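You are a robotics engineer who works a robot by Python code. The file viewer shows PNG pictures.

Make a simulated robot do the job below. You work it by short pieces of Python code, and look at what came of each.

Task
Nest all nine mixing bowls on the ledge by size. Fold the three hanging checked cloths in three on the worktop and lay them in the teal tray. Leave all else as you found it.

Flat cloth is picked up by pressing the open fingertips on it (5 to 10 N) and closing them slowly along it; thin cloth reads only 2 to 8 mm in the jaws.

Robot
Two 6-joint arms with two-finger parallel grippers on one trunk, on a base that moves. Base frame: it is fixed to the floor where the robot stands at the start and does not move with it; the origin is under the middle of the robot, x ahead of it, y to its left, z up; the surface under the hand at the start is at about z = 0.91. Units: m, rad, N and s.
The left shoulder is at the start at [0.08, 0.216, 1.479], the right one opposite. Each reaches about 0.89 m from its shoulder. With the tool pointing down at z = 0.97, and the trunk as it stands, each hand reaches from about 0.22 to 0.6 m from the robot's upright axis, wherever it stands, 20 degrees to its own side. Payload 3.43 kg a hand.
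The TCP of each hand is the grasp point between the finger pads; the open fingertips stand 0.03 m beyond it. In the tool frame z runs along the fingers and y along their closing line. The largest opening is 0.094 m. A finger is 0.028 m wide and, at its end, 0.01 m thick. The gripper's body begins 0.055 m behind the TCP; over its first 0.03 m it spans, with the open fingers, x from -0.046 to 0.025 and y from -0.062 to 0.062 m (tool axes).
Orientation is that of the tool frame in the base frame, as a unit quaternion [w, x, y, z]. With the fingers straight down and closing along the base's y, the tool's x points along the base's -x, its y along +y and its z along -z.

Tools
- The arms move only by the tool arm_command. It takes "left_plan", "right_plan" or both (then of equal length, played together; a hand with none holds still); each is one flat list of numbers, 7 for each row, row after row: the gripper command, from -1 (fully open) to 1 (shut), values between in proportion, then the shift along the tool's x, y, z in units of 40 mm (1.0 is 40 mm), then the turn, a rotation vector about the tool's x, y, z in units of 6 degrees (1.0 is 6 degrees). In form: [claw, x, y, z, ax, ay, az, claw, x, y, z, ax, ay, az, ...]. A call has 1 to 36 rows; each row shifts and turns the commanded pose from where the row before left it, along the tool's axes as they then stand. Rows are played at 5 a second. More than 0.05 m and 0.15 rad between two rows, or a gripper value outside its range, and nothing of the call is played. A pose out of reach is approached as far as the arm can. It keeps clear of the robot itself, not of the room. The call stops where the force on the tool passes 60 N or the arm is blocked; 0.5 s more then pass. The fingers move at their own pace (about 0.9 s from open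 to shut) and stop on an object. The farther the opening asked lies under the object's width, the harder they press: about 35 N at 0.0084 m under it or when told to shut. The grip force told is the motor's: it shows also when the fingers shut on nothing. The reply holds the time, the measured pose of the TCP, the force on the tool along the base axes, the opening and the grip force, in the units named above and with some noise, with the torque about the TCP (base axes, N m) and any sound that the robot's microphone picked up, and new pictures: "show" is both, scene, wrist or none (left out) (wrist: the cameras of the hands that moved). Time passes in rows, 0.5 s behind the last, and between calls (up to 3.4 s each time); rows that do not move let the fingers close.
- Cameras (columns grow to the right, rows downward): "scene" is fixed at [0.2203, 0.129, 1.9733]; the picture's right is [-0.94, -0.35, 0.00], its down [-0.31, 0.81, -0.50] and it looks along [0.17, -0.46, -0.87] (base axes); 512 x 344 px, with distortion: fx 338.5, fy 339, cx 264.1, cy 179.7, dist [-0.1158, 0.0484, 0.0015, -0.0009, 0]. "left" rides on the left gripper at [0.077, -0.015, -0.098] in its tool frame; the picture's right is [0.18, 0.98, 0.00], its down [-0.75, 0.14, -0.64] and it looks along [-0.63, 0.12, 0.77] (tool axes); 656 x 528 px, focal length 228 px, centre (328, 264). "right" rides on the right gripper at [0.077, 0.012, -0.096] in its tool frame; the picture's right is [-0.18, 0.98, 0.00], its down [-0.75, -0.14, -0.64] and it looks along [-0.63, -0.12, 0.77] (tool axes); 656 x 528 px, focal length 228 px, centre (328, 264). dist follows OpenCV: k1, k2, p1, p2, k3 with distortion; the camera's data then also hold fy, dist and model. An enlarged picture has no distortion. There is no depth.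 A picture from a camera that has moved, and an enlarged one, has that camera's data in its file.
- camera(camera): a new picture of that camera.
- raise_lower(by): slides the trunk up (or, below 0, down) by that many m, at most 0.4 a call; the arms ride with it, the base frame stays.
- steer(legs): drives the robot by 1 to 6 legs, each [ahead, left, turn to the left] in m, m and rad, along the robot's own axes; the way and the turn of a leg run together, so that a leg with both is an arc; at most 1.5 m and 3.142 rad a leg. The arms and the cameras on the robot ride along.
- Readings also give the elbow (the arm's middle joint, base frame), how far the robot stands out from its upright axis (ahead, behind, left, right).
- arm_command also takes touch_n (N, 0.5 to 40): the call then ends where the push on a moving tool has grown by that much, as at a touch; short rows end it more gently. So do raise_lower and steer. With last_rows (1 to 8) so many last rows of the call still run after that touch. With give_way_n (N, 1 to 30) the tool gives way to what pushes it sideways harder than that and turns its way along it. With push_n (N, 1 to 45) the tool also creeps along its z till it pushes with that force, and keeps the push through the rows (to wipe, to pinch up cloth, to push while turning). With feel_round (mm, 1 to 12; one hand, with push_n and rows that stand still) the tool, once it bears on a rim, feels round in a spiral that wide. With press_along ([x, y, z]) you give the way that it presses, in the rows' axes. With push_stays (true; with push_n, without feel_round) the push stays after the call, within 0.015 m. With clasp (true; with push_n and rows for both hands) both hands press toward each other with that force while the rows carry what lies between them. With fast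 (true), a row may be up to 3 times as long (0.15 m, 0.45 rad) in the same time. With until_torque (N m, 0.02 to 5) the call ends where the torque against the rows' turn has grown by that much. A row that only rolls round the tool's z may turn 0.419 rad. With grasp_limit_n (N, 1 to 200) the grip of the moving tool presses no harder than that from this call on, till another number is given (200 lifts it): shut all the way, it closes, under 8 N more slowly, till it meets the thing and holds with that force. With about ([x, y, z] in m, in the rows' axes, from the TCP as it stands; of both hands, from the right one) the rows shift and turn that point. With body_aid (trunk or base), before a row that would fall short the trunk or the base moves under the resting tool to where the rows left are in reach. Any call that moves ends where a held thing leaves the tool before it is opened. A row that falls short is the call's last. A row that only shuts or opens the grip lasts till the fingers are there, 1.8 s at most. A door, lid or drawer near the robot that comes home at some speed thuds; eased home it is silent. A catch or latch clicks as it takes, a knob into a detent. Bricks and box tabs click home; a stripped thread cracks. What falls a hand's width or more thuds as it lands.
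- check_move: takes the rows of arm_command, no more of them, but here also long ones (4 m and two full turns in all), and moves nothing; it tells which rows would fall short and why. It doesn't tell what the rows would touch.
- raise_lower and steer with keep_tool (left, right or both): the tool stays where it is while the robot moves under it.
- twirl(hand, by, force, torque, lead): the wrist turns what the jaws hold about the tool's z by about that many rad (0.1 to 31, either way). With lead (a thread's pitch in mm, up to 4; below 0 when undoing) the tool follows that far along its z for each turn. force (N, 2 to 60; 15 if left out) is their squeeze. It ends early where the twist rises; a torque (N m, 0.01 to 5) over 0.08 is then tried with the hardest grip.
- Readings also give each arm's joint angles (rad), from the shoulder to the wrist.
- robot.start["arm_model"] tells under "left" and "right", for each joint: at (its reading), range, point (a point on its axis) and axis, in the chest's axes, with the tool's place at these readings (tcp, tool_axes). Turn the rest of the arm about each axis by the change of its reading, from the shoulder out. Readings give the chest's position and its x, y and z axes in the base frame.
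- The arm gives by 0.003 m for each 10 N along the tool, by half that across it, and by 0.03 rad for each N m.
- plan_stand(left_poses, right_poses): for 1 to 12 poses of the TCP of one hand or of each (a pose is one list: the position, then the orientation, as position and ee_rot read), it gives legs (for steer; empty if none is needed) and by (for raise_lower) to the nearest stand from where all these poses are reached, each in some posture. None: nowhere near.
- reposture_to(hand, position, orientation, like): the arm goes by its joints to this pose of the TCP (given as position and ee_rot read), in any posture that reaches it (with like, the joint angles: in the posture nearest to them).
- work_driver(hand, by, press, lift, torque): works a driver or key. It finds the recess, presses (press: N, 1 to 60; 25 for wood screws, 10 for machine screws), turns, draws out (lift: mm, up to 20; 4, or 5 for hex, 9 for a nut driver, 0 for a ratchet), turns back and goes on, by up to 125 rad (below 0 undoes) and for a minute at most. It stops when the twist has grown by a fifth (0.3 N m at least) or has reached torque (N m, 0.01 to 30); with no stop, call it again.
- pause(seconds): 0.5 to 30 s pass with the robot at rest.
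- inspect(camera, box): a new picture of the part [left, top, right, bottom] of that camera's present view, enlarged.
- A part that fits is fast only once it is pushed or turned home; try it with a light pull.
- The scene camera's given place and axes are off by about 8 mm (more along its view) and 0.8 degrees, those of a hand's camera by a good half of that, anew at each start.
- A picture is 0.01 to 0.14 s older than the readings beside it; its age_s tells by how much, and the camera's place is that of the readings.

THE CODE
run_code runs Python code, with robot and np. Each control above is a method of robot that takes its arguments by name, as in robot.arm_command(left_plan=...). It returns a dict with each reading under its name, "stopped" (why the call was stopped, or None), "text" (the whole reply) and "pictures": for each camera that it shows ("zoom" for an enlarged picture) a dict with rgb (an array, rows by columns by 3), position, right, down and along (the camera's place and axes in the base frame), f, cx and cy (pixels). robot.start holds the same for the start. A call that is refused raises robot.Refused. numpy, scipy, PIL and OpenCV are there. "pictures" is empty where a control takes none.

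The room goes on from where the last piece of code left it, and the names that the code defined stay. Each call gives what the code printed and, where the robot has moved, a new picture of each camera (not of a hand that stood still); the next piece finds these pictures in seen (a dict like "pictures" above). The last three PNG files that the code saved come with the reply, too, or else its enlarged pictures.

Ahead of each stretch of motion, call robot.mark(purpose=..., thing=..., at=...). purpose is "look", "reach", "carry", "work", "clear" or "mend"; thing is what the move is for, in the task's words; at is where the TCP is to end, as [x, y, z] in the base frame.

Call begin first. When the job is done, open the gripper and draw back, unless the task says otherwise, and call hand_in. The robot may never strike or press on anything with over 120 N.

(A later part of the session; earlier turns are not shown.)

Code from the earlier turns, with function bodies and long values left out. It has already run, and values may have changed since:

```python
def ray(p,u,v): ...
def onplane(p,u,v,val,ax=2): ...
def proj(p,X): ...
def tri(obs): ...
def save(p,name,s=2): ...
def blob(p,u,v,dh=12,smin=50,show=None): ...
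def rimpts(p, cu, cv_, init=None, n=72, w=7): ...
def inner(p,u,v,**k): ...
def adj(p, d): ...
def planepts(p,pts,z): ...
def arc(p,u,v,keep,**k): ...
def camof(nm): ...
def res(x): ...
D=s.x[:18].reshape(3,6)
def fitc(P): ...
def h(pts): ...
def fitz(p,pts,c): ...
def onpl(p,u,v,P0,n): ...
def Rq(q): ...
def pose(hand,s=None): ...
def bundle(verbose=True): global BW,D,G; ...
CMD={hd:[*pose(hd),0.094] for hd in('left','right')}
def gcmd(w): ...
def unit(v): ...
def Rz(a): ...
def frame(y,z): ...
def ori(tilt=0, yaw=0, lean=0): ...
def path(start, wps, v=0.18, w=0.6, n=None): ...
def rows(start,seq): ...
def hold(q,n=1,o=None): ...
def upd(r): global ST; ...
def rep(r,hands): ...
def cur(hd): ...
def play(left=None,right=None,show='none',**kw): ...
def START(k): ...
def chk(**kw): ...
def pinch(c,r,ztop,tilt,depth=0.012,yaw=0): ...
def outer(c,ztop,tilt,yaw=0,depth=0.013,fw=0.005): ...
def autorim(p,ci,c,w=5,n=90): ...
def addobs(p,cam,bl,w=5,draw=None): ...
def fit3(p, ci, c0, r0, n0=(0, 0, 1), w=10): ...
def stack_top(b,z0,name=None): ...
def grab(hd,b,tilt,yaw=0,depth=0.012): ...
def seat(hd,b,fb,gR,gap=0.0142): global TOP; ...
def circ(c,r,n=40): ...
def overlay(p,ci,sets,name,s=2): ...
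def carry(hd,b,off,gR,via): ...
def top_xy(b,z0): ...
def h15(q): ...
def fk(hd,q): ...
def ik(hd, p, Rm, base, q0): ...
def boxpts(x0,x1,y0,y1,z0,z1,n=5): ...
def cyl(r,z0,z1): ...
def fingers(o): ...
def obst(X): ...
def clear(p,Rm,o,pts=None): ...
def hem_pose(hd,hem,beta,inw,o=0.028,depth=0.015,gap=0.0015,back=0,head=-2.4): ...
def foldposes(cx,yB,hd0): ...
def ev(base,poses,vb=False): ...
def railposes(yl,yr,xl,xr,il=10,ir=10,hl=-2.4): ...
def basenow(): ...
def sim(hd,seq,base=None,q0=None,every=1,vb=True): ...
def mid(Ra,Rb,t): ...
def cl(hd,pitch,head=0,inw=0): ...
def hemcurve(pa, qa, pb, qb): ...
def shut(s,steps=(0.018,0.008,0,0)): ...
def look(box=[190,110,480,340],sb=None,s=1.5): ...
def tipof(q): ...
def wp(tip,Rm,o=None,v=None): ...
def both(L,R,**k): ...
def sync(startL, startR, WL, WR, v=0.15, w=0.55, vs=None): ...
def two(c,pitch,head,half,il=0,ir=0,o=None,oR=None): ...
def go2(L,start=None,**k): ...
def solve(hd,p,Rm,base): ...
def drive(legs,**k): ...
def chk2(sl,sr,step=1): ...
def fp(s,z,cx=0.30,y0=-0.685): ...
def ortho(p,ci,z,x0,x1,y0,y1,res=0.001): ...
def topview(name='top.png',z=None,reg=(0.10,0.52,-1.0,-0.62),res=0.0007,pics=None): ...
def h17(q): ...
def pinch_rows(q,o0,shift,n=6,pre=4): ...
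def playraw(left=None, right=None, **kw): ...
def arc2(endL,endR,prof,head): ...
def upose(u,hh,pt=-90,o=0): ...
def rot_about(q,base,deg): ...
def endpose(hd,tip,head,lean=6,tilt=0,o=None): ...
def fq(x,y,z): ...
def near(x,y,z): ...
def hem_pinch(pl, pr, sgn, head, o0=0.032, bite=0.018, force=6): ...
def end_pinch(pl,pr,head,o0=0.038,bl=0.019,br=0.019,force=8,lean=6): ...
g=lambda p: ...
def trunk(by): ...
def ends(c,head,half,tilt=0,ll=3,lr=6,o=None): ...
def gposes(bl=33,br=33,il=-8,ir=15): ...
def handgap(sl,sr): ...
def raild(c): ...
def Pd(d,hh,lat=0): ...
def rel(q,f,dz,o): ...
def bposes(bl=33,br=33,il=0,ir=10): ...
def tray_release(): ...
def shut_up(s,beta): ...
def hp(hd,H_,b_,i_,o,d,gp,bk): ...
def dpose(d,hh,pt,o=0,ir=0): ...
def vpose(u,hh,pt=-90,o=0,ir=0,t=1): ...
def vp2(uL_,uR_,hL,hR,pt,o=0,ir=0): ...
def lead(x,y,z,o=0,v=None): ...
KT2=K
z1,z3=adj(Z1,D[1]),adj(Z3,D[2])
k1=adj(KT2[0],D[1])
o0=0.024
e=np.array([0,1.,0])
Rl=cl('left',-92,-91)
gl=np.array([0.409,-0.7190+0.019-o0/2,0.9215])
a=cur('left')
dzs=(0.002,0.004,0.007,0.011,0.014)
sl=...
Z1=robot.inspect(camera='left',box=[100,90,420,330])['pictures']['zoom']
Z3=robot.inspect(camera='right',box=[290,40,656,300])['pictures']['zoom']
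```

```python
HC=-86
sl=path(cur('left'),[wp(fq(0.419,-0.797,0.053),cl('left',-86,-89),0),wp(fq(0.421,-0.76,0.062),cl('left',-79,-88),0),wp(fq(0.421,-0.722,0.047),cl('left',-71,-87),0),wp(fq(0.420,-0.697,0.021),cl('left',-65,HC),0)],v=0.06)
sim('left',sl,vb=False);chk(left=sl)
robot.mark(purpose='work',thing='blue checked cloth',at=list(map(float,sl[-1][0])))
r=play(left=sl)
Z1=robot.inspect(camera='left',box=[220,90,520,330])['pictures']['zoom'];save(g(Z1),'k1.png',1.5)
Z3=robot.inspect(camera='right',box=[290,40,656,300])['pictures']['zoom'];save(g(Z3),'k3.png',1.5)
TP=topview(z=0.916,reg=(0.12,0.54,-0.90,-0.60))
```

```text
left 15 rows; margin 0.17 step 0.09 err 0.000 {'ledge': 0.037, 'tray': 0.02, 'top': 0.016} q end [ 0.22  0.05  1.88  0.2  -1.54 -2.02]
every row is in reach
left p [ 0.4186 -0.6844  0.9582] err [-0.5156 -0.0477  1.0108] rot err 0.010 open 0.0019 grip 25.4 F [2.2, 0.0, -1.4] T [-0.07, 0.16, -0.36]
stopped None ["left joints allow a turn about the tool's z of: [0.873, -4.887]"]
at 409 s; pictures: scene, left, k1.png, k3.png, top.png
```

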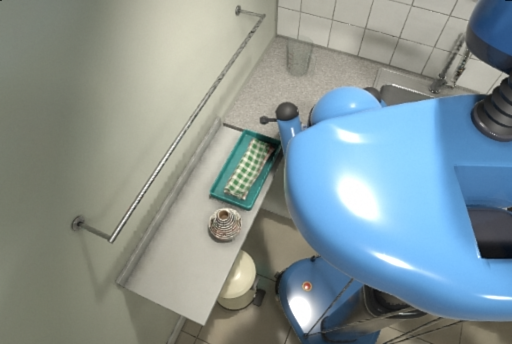

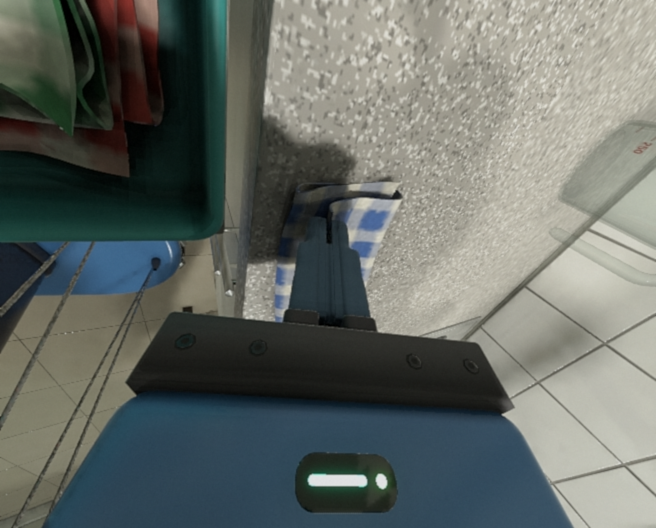

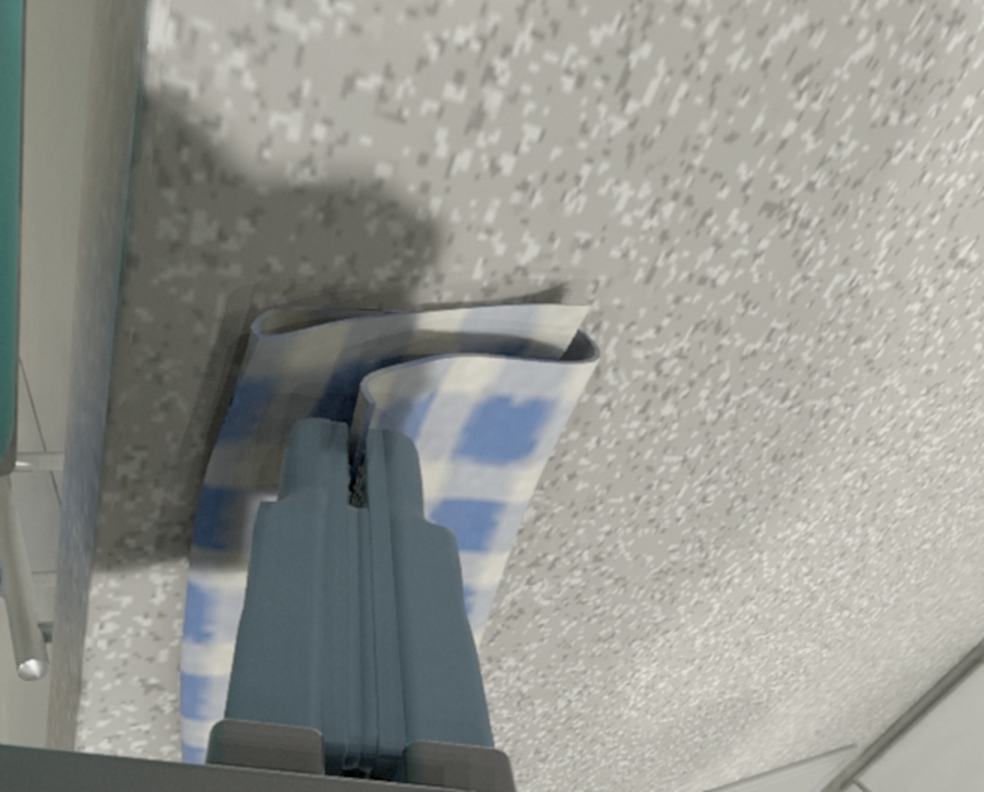

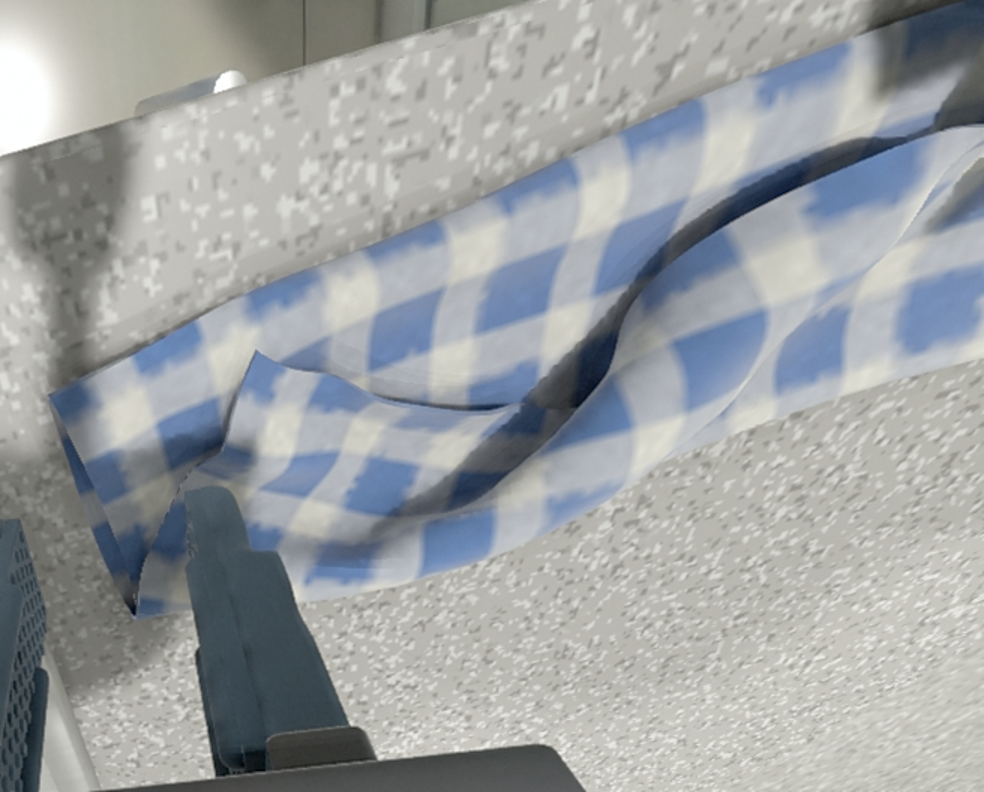

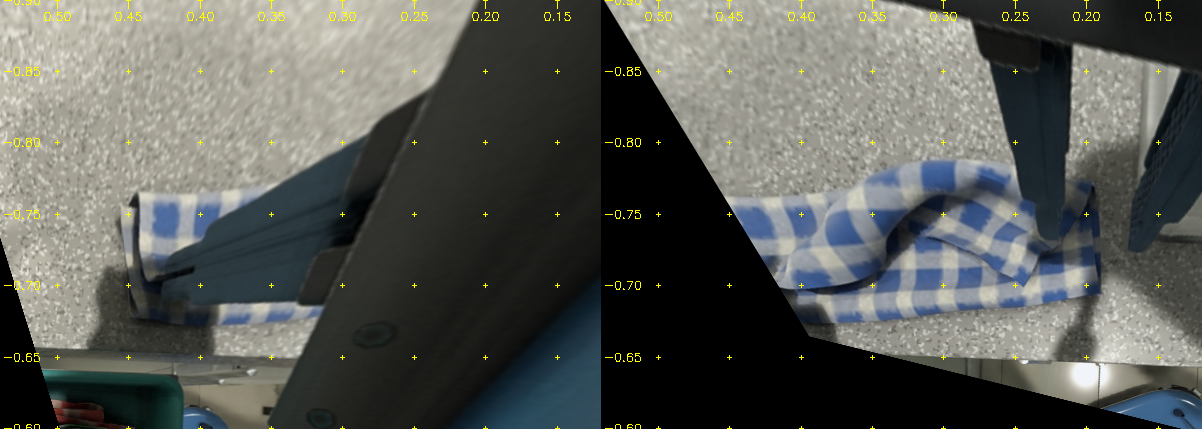

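```python
z3=adj(Z3,D[2])
C0=onplane(z3,*h15([256,350]),0.917);C1=onplane(z3,*h15([229,415]),0.917);C2=onplane(z3,*h15([180,490]),0.919);print(C0,C1,C2,onplane(z3,*h15([51,395]),0.916),onplane(z3,*h15([137,613]),0.916))
dE=(C2-C0)*[1,1,0];dE/=np.linalg.norm(dE);nE=np.array([-dE[1],dE[0],0]);hE=np.degrees(np.arctan2(-nE[0],nE[1]));print(dE,nE,hE)
hE=max(hE,-120);nE=Rz(hE)@[0,1,0];dE=Rz(hE)@[1,0,0]
o0=0.028;pe=C1+dE*((C0-C1)@dE+0.015);gr=pe+nE*(0.019-o0/2);gr[2]=0.9205;print(gr)
sr=path(cur('right'),[endpose('right',gr+[0,0,0.014],hE,2,0,o0),endpose('right',gr,hE,2,0,o0)+(0.04,)],v=0.08)
sim('right',sr,vb=False);chk(right=sr);print(handgap(hold(cur('left'),len(sr)),sr))
robot.mark(purpose='mend',thing='blue checked cloth',at=list(map(float,sr[-1][0])))
r=play(right=sr)
r=playraw(right=pinch_rows(CMD['right'],o0,nE,n=7,pre=4),push_n=7)
print(tipof(cur('right')))
a=cur('right');dzs=(0.002,0.004,0.007,0.012,0.016)
r=play(right=[[a[0]+[0,0,dz],a[1],0.0] for dz in dzs])
Z3=robot.inspect(camera='right',box=[230,100,560,330])['pictures']['zoom'];save(g(Z3),'k3.png',1.5)
```

```text
[ 0.2446 -0.6991  0.917 ] [ 0.2358 -0.7134  0.917 ] [ 0.2189 -0.7297  0.919 ] [ 0.1915 -0.6949  0.916 ] [ 0.1972 -0.7707  0.916 ]
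[-0.644  -0.7651  0.    ] [ 0.7651 -0.644   0.    ] -130.0876718709386
[ 0.2411 -0.7144  0.9205]
right 7 rows; margin 0.13 step 0.13 err 0.000 {'top': 0.01} q end [-0.64  0.44  1.38  0.   -1.78  1.51]
every row is in reach
0.05699332270289469
right p [ 0.2402 -0.714   0.9502] err [ 0.0413 -0.1703 -0.2817] rot err 0.001 open 0.0282 grip 0.1 F [-2.3, 0.5, 0.7] T [-0.06, -0.27, -0.01]
stopped None ["right joints allow a turn about the tool's z of: [1.396, -4.363]"]
right p [ 0.2512 -0.72    0.9421] err [ 0.216   0.0797 -8.3817] rot err 0.003 open 0.0026 grip 5.4 F [-3.4, 1.5, 6.7] T [-0.15, -0.21, -0.02]
stopped None ["right joints allow a turn about the tool's z of: [1.396, -4.363]"]
[ 0.2521 -0.7206  0.9121]
right p [ 0.2514 -0.7205  0.9554] err [ 0.2 -0.5 -2.7] rot err 0.000 open 0.0024 grip 5.8 F [-2.8, 1.6, -1.1] T [-0.25, -0.5, 0.05]
stopped None ["right joints allow a turn about the tool's z of: [1.396, -4.363]"]
at 420 s; pictures: scene, right, k3.png
```

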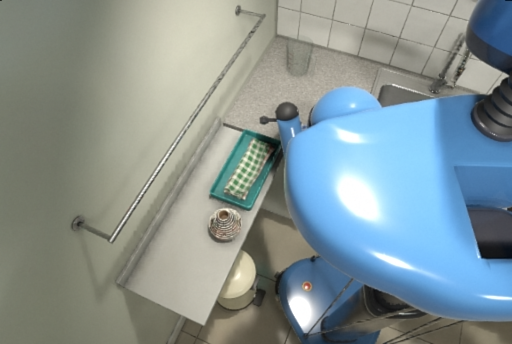

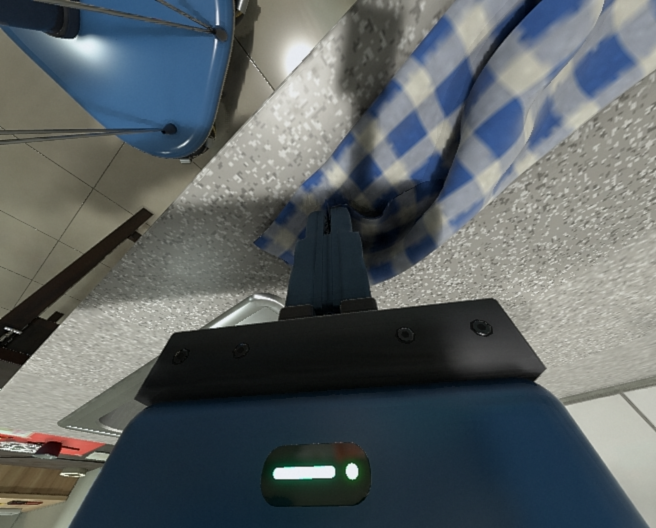

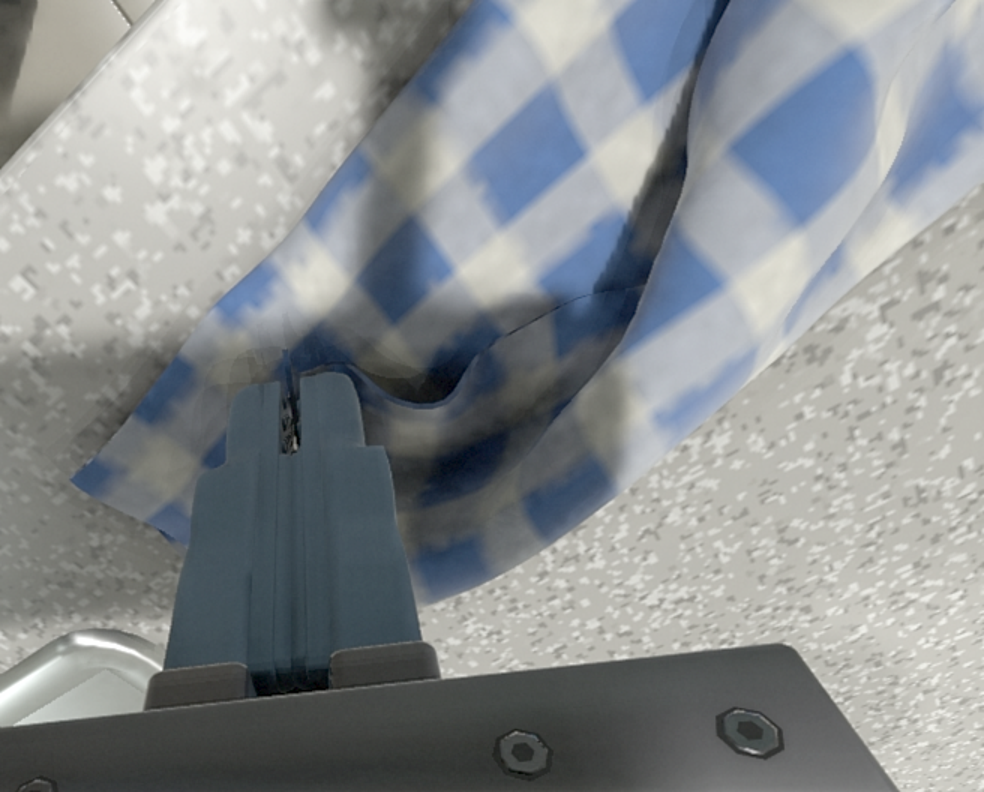

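```python
sr=path(cur('right'),[endpose('right',fq(0.230,-0.714,0.024),-104,7,0,0),endpose('right',fq(0.204,-0.710,0.018),-88,14,0,0)],v=0.04)
sim('right',sr,vb=False);chk(right=sr)
robot.mark(purpose='work',thing='blue checked cloth',at=list(map(float,sr[-1][0])))
r=play(right=sr)
Z1=robot.inspect(camera='left',box=[220,90,520,330])['pictures']['zoom'];save(g(Z1),'k1.png',1.5)
Z3=robot.inspect(camera='right',box=[256,40,656,320])['pictures']['zoom'];save(g(Z3),'k3.png',1.5)
TP=topview(z=0.916,reg=(0.12,0.54,-0.90,-0.60))
```

```text
right 9 rows; margin 0.22 step 0.08 err 0.000 {'top': 0.015} q end [-0.53  0.25  1.67  0.17 -1.73  0.88]
every row is in reach
right p [ 0.1964 -0.7101  0.9566] err [-0.3468  0.1533  0.4911] rot err 0.002 open 0.0024 grip 5.5 F [-0.3, 0.1, -1.2] T [-0.11, -0.17, 0.2]
stopped None ["right joints allow a turn about the tool's z of: [2.094, -3.84]"]
at 422 s; pictures: scene, right, k1.png, k3.png, top.png
```

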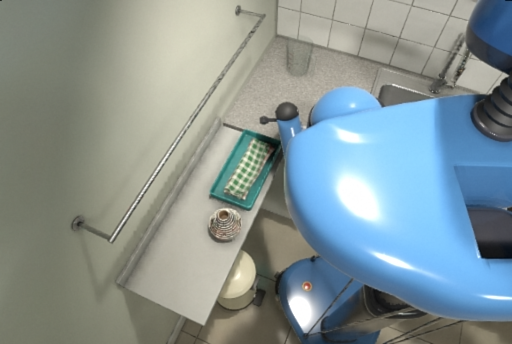

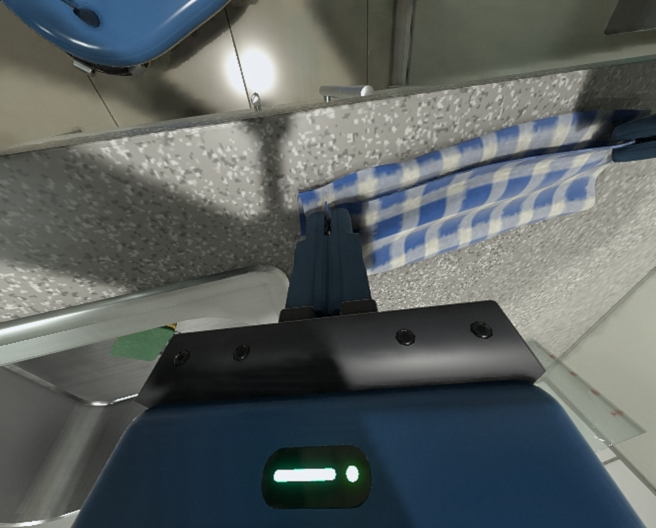

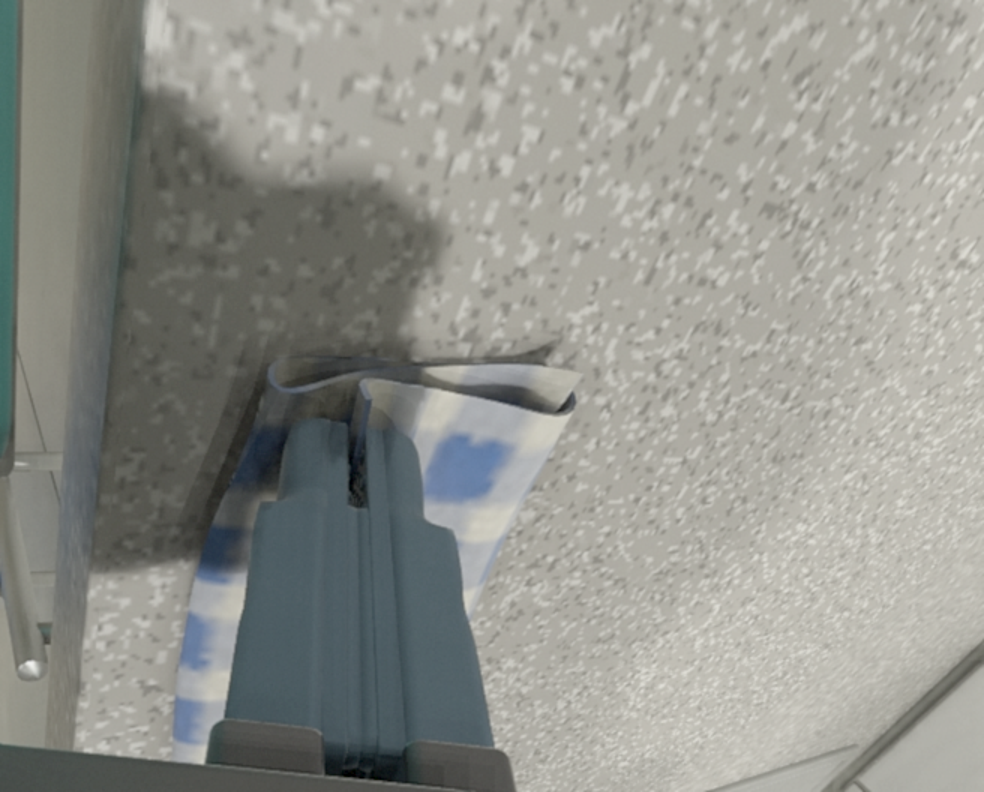

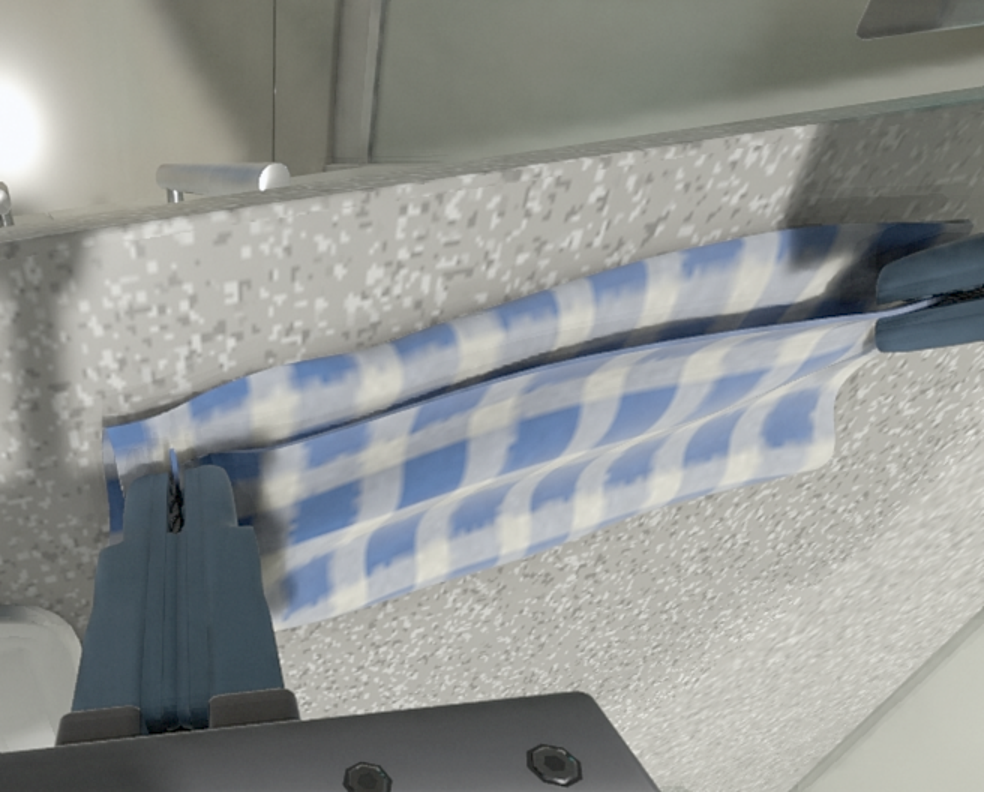

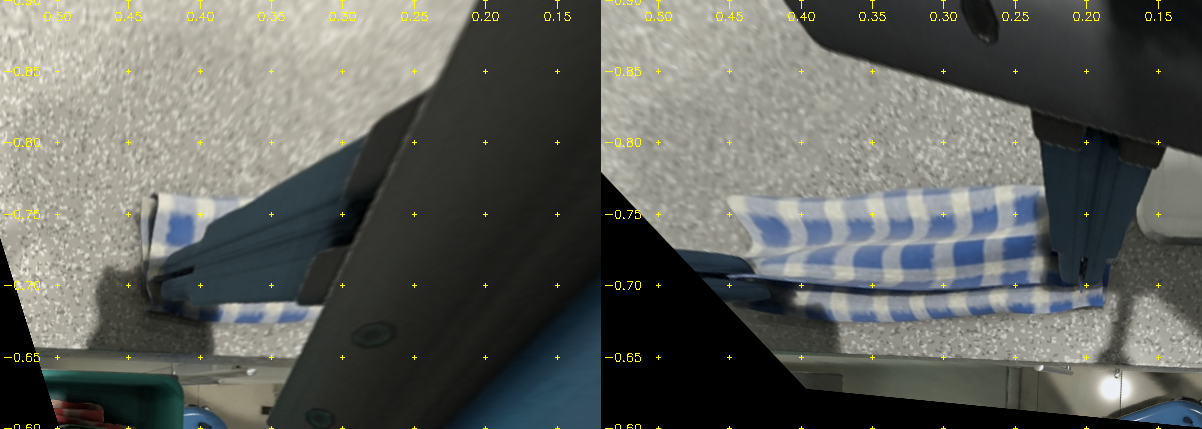

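```python
def Lq(y,hh,pt,o): return wp(fq(0.420,y,hh),cl('left',pt,HC),o)
def Rq_(x,y,hh,ln,o): return endpose('right',fq(x,y,hh),-88,ln,0,o)
sl,sr=go2([(Lq(-0.692,0.018,-62,0),Rq_(0.205,-0.703,0.016,14,0))],v=0.03)
q=(Lq(-0.691,0.019,-62,0.014),Rq_(0.203,-0.703,0.017,14,0.014))
a,b=go2([(Lq(-0.682,0.019,-62,0.018),Rq_(0.195,-0.703,0.017,14,0.018)),(Lq(-0.674,0.024,-62,0.022),Rq_(0.186,-0.703,0.021,13,0.022)),(Lq(-0.675,0.048,-68,0.028),Rq_(0.186,-0.708,0.040,8,0.03))],start=q,v=0.05)
sim('left',sl+a,vb=False)
robot.mark(purpose='clear',thing='blue checked cloth',at=list(map(float,b[-1][0])))
r=play(left=sl+hold(q[0],3)+a,right=sr+hold(q[1],3)+b)
sl,sr=go2([(endpose('left',fq(0.432,-0.722,0.045),-89,o=0.036),endpose('right',fq(0.196,-0.724,0.04),-89,o=0.036))],v=0.1,w=0.7)
sim('left',sl,vb=False);sim('right',sr,vb=False)
assert chk2(sl,sr)
robot.mark(purpose='reach',thing='folded blue cloth',at=list(map(float,sr[-1][0]-[0,0,0.035])))
r=play(left=sl,right=sr)
K=look([150,90,510,330]);TP=topview(z=0.916,reg=(0.12,0.54,-0.85,-0.60))
```

```text
left 9 rows; margin 0.31 step 0.07 err 0.000 {'ledge': 0.015, 'tray': 0.0, 'top': 0.01} q end [ 0.23  0.05  1.98  0.18 -1.69 -2.02]
left p [ 0.4197 -0.6631  0.9845] err [ 0.4839  0.6892 -0.3155] rot err 0.009 open 0.0277 grip 0.0 F [-1.3, 0.5, -0.4] T [-0.06, -0.29, -0.21]
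right p [ 0.1824 -0.7082  0.9781] err [ 0.5726 -0.0543 -0.608 ] rot err 0.007 open 0.0333 grip 0.0 F [-2.0, 0.1, -1.4] T [-0.07, -0.21, 0.05]
stopped None ["left joints allow a turn about the tool's z of: [0.873, -4.887]", "right joints allow a turn about the tool's z of: [2.094, -3.84]"]
left 13 rows; margin 0.03 step 0.14 err 0.000 {'ledge': 0.04, 'tray': 0.01, 'top': 0.038} q end [ 0.16  0.43  1.5   0.1  -1.98 -0.44]
right 13 rows; margin 0.12 step 0.01 err 0.000 {'top': 0.035} q end [-0.54  0.34  1.62  0.07 -1.88  0.89]
every row is in reach
left p [ 0.4358 -0.721   0.984 ] err [0.6646 0.9453 0.1643] rot err 0.003 open 0.0357 grip 0.2 F [1.0, 1.5, -0.7] T [-0.17, 0.2, -0.11]
right p [ 0.1915 -0.7235  0.9794] err [-1.3646  0.5547  0.5643] rot err 0.005 open 0.0352 grip 0.0 F [-1.4, 0.8, -0.3] T [-0.2, -0.23, 0.03]
stopped None ["left joints allow a turn about the tool's z of: [2.443, -3.316]", "right joints allow a turn about the tool's z of: [2.094, -3.84]"]
at 428 s; pictures: scene, right, left, k1.png, k2.png, top.png
```

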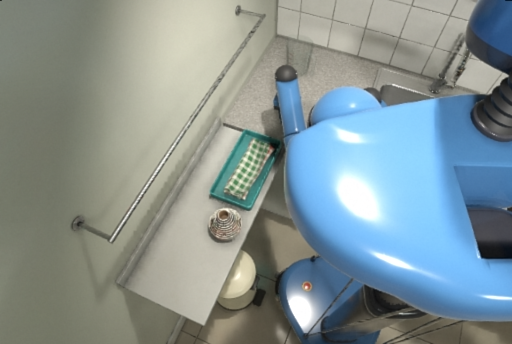

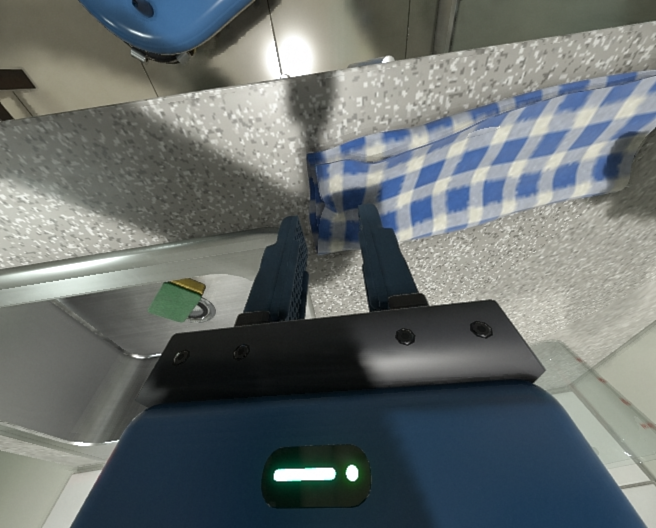

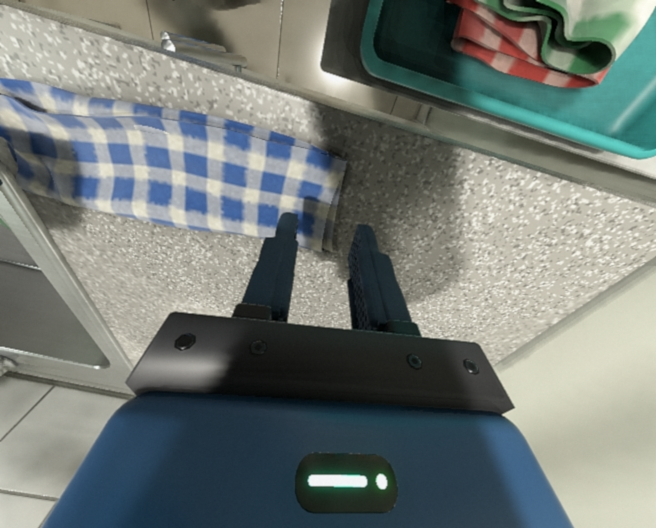

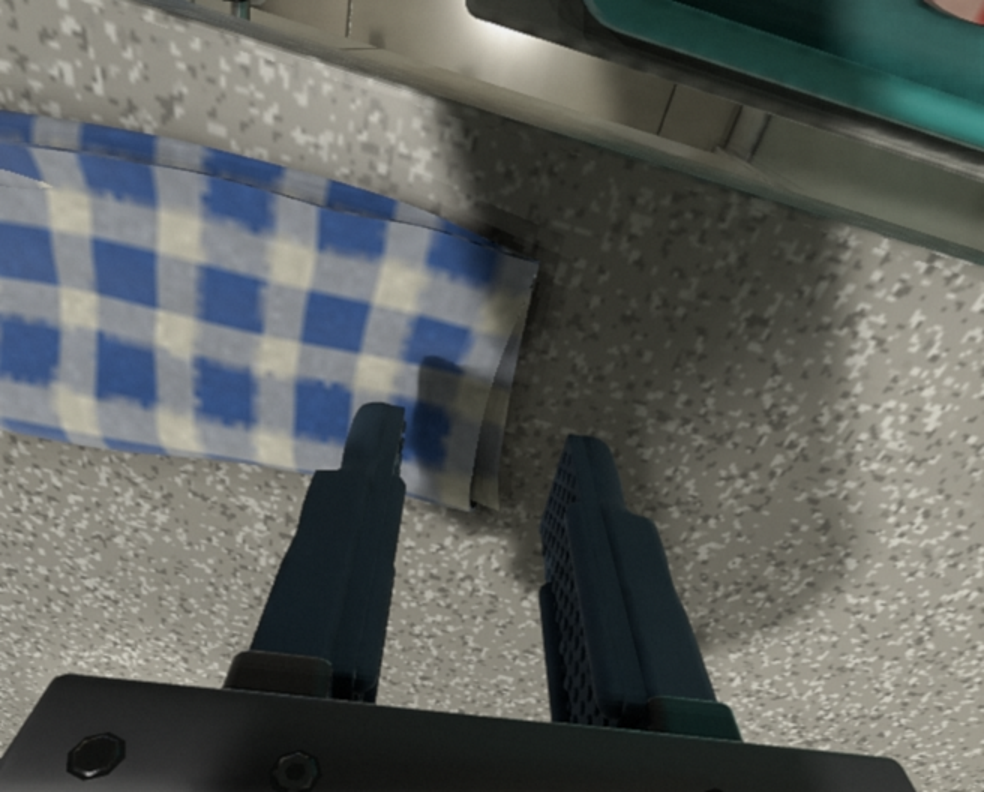

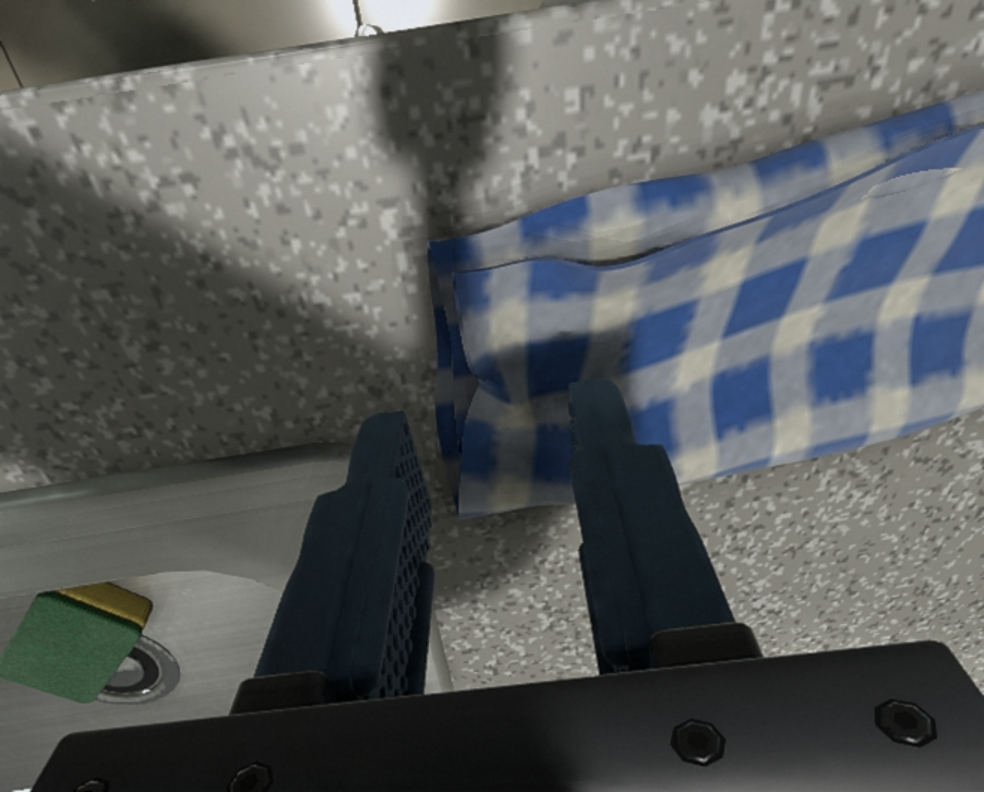

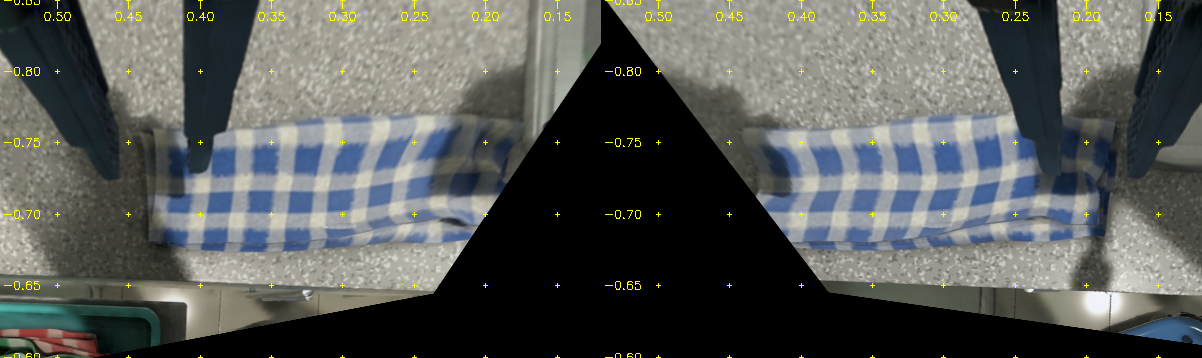

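```python
k1,k2=adj(K[0],D[1]),adj(K[1],D[2])
EL=onplane(k1,*h15([512,385]),0.915);ER=onplane(k2,*h15([450,370]),0.914);print(EL,ER)
HE=-89.5
pl=np.array([EL[0],-0.719,0]);pr=np.array([ER[0],-0.723,0])
robot.mark(purpose='reach',thing='folded blue cloth',at=[float(pr[0]),float(pr[1]),0.942])
r=end_pinch(pl,pr,HE,o0=0.036,bl=0.026,br=0.026,force=9,lean=5)
K=look([200,120,460,320])
```

```text
[ 0.4374 -0.7149  0.915 ] [ 0.1869 -0.7182  0.914 ]
every row is in reach
left p [ 0.4314 -0.72    0.9493] err [-0.614  -0.953  -0.5858] rot err 0.002 open 0.0357 grip 0.0 F [2.0, 2.7, 1.5] T [-0.34, 0.4, 0.06]
right p [ 0.193  -0.7232  0.95  ] err [ 0.6993 -0.247   0.1142] rot err 0.004 open 0.0352 grip 0.1 F [-0.9, -1.0, 0.1] T [0.15, -0.13, 0.12]
stopped None ["left joints allow a turn about the tool's z of: [2.443, -3.316]", "right joints allow a turn about the tool's z of: [2.094, -3.84]"]
left p [ 0.4138 -0.7197  0.9435] err [-1.7146 -0.509  -6.3858] rot err 0.007 open 0.0069 grip 8.1 F [2.2, 1.2, 8.0] T [-0.12, 0.05, 0.02]
right p [ 0.2096 -0.7226  0.9415] err [ 0.7999  0.209  -8.3858] rot err 0.007 open 0.0083 grip 28.1 F [-3.0, -1.6, 9.2] T [0.02, -0.16, 0.08]
stopped None ["left joints allow a turn about the tool's z of: [2.443, -3.316]", "right joints allow a turn about the tool's z of: [2.094, -3.84]"]
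[ 0.4113 -0.7199  0.9136] [ 0.2124 -0.7227  0.9116]
left p [ 0.4195 -0.7201  0.9689] err [-0.2998 -0.4524 -4.6   ] rot err 0.009 open 0.0032 grip 34.5 F [-0.6, 0.4, -0.5] T [0.01, 0.15, -0.12]
right p [ 0.2044 -0.7233  0.9667] err [ 0.7998 -0.6476 -4.8   ] rot err 0.006 open 0.0082 grip 28.5 F [-1.3, -1.1, 0.9] T [0.0, -0.41, -0.03]
stopped None ["left joints allow a turn about the tool's z of: [2.443, -3.316]", "right joints allow a turn about the tool's z of: [2.094, -3.84]"]
at 434 s; pictures: scene, right, left, k1.png, k2.png
```

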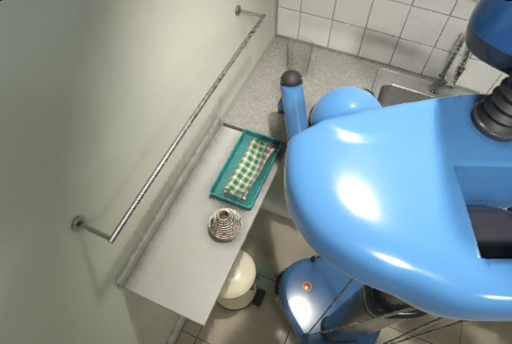

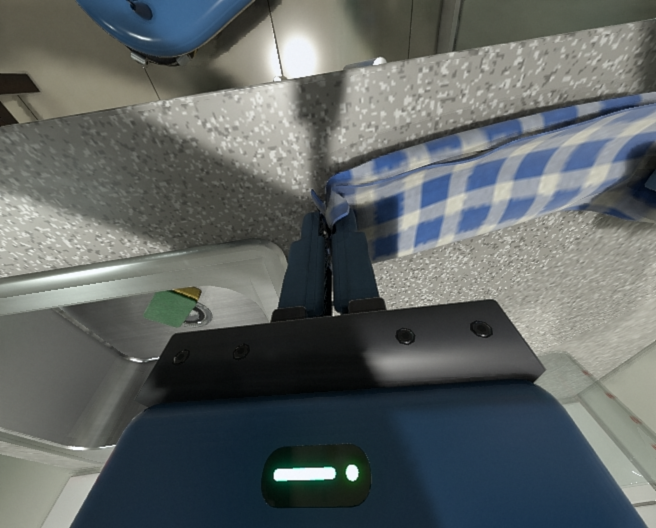

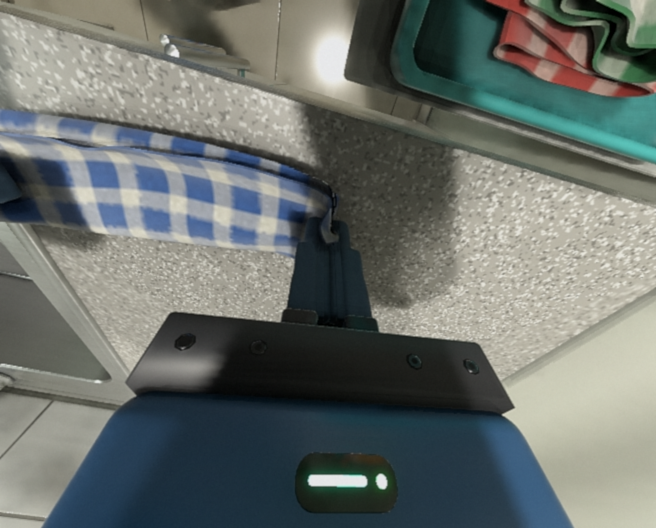

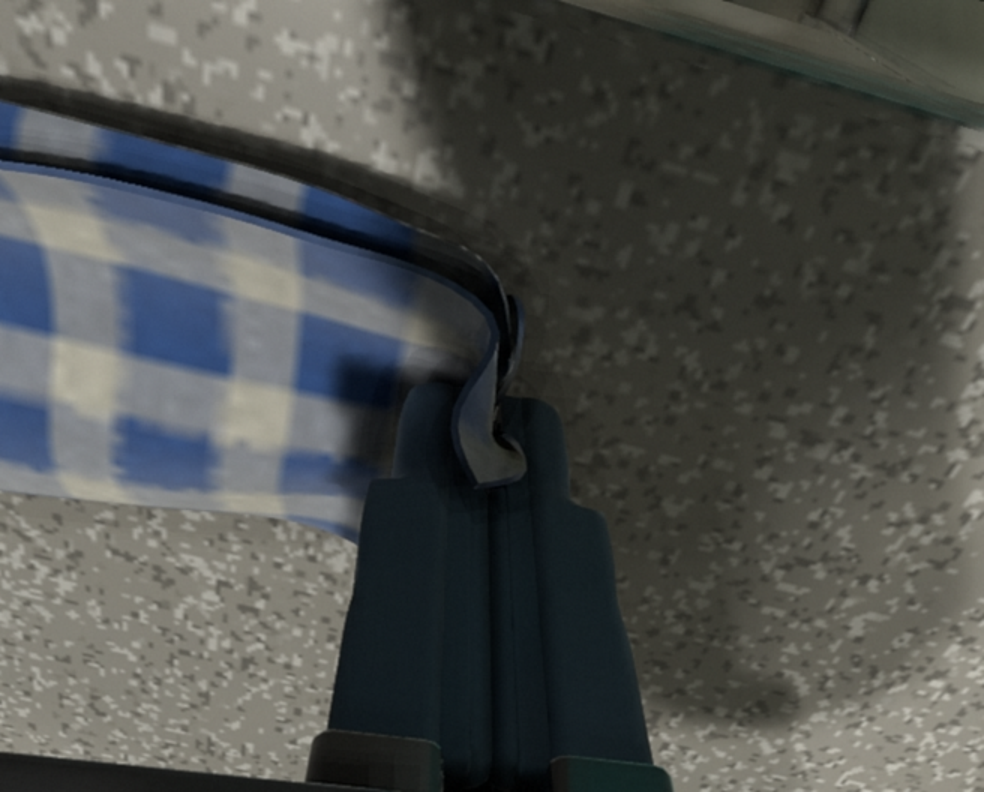

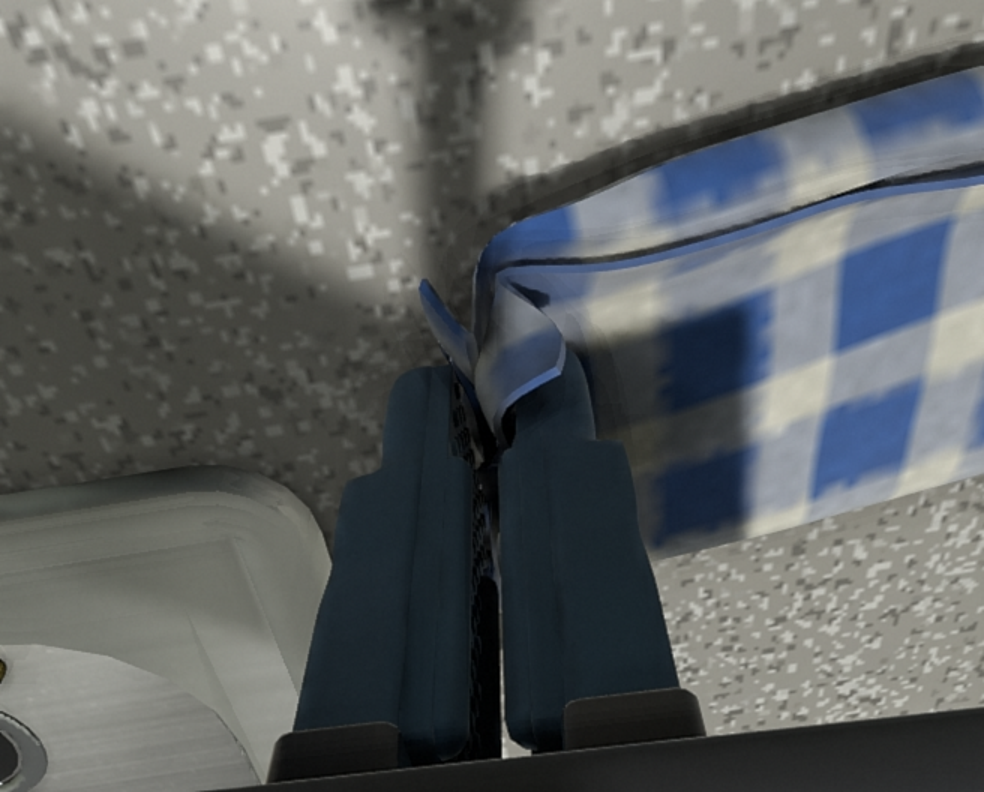

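```python
robot.mark(purpose='carry',thing='folded blue cloth',at=[0.505,-0.593,0.98])
r=trunk(0.078)
K=[robot.inspect(camera='left',box=[0,60,400,330])['pictures']['zoom'],robot.inspect(camera='right',box=[256,40,656,310])['pictures']['zoom']];save(K[0],'k1.png',1.5);save(K[1],'k2.png',1.5)
ZS=robot.inspect(camera='scene',box=[200,120,295,215])['pictures']['zoom'];save(ZS,'k3.png',2)
print(np.linalg.norm(tipof(cur('left'))-tipof(cur('right'))))
```

```text
None [ -0.0094  -0.2833 -70.6283   1.5028] [ 0.4169 -0.7201  1.0166] [ 0.2069 -0.7228  1.0148] 0.0032 0.0082
0.21002565684887262
at 436 s; pictures: scene, right, left, k1.png, k2.png, k3.png
```

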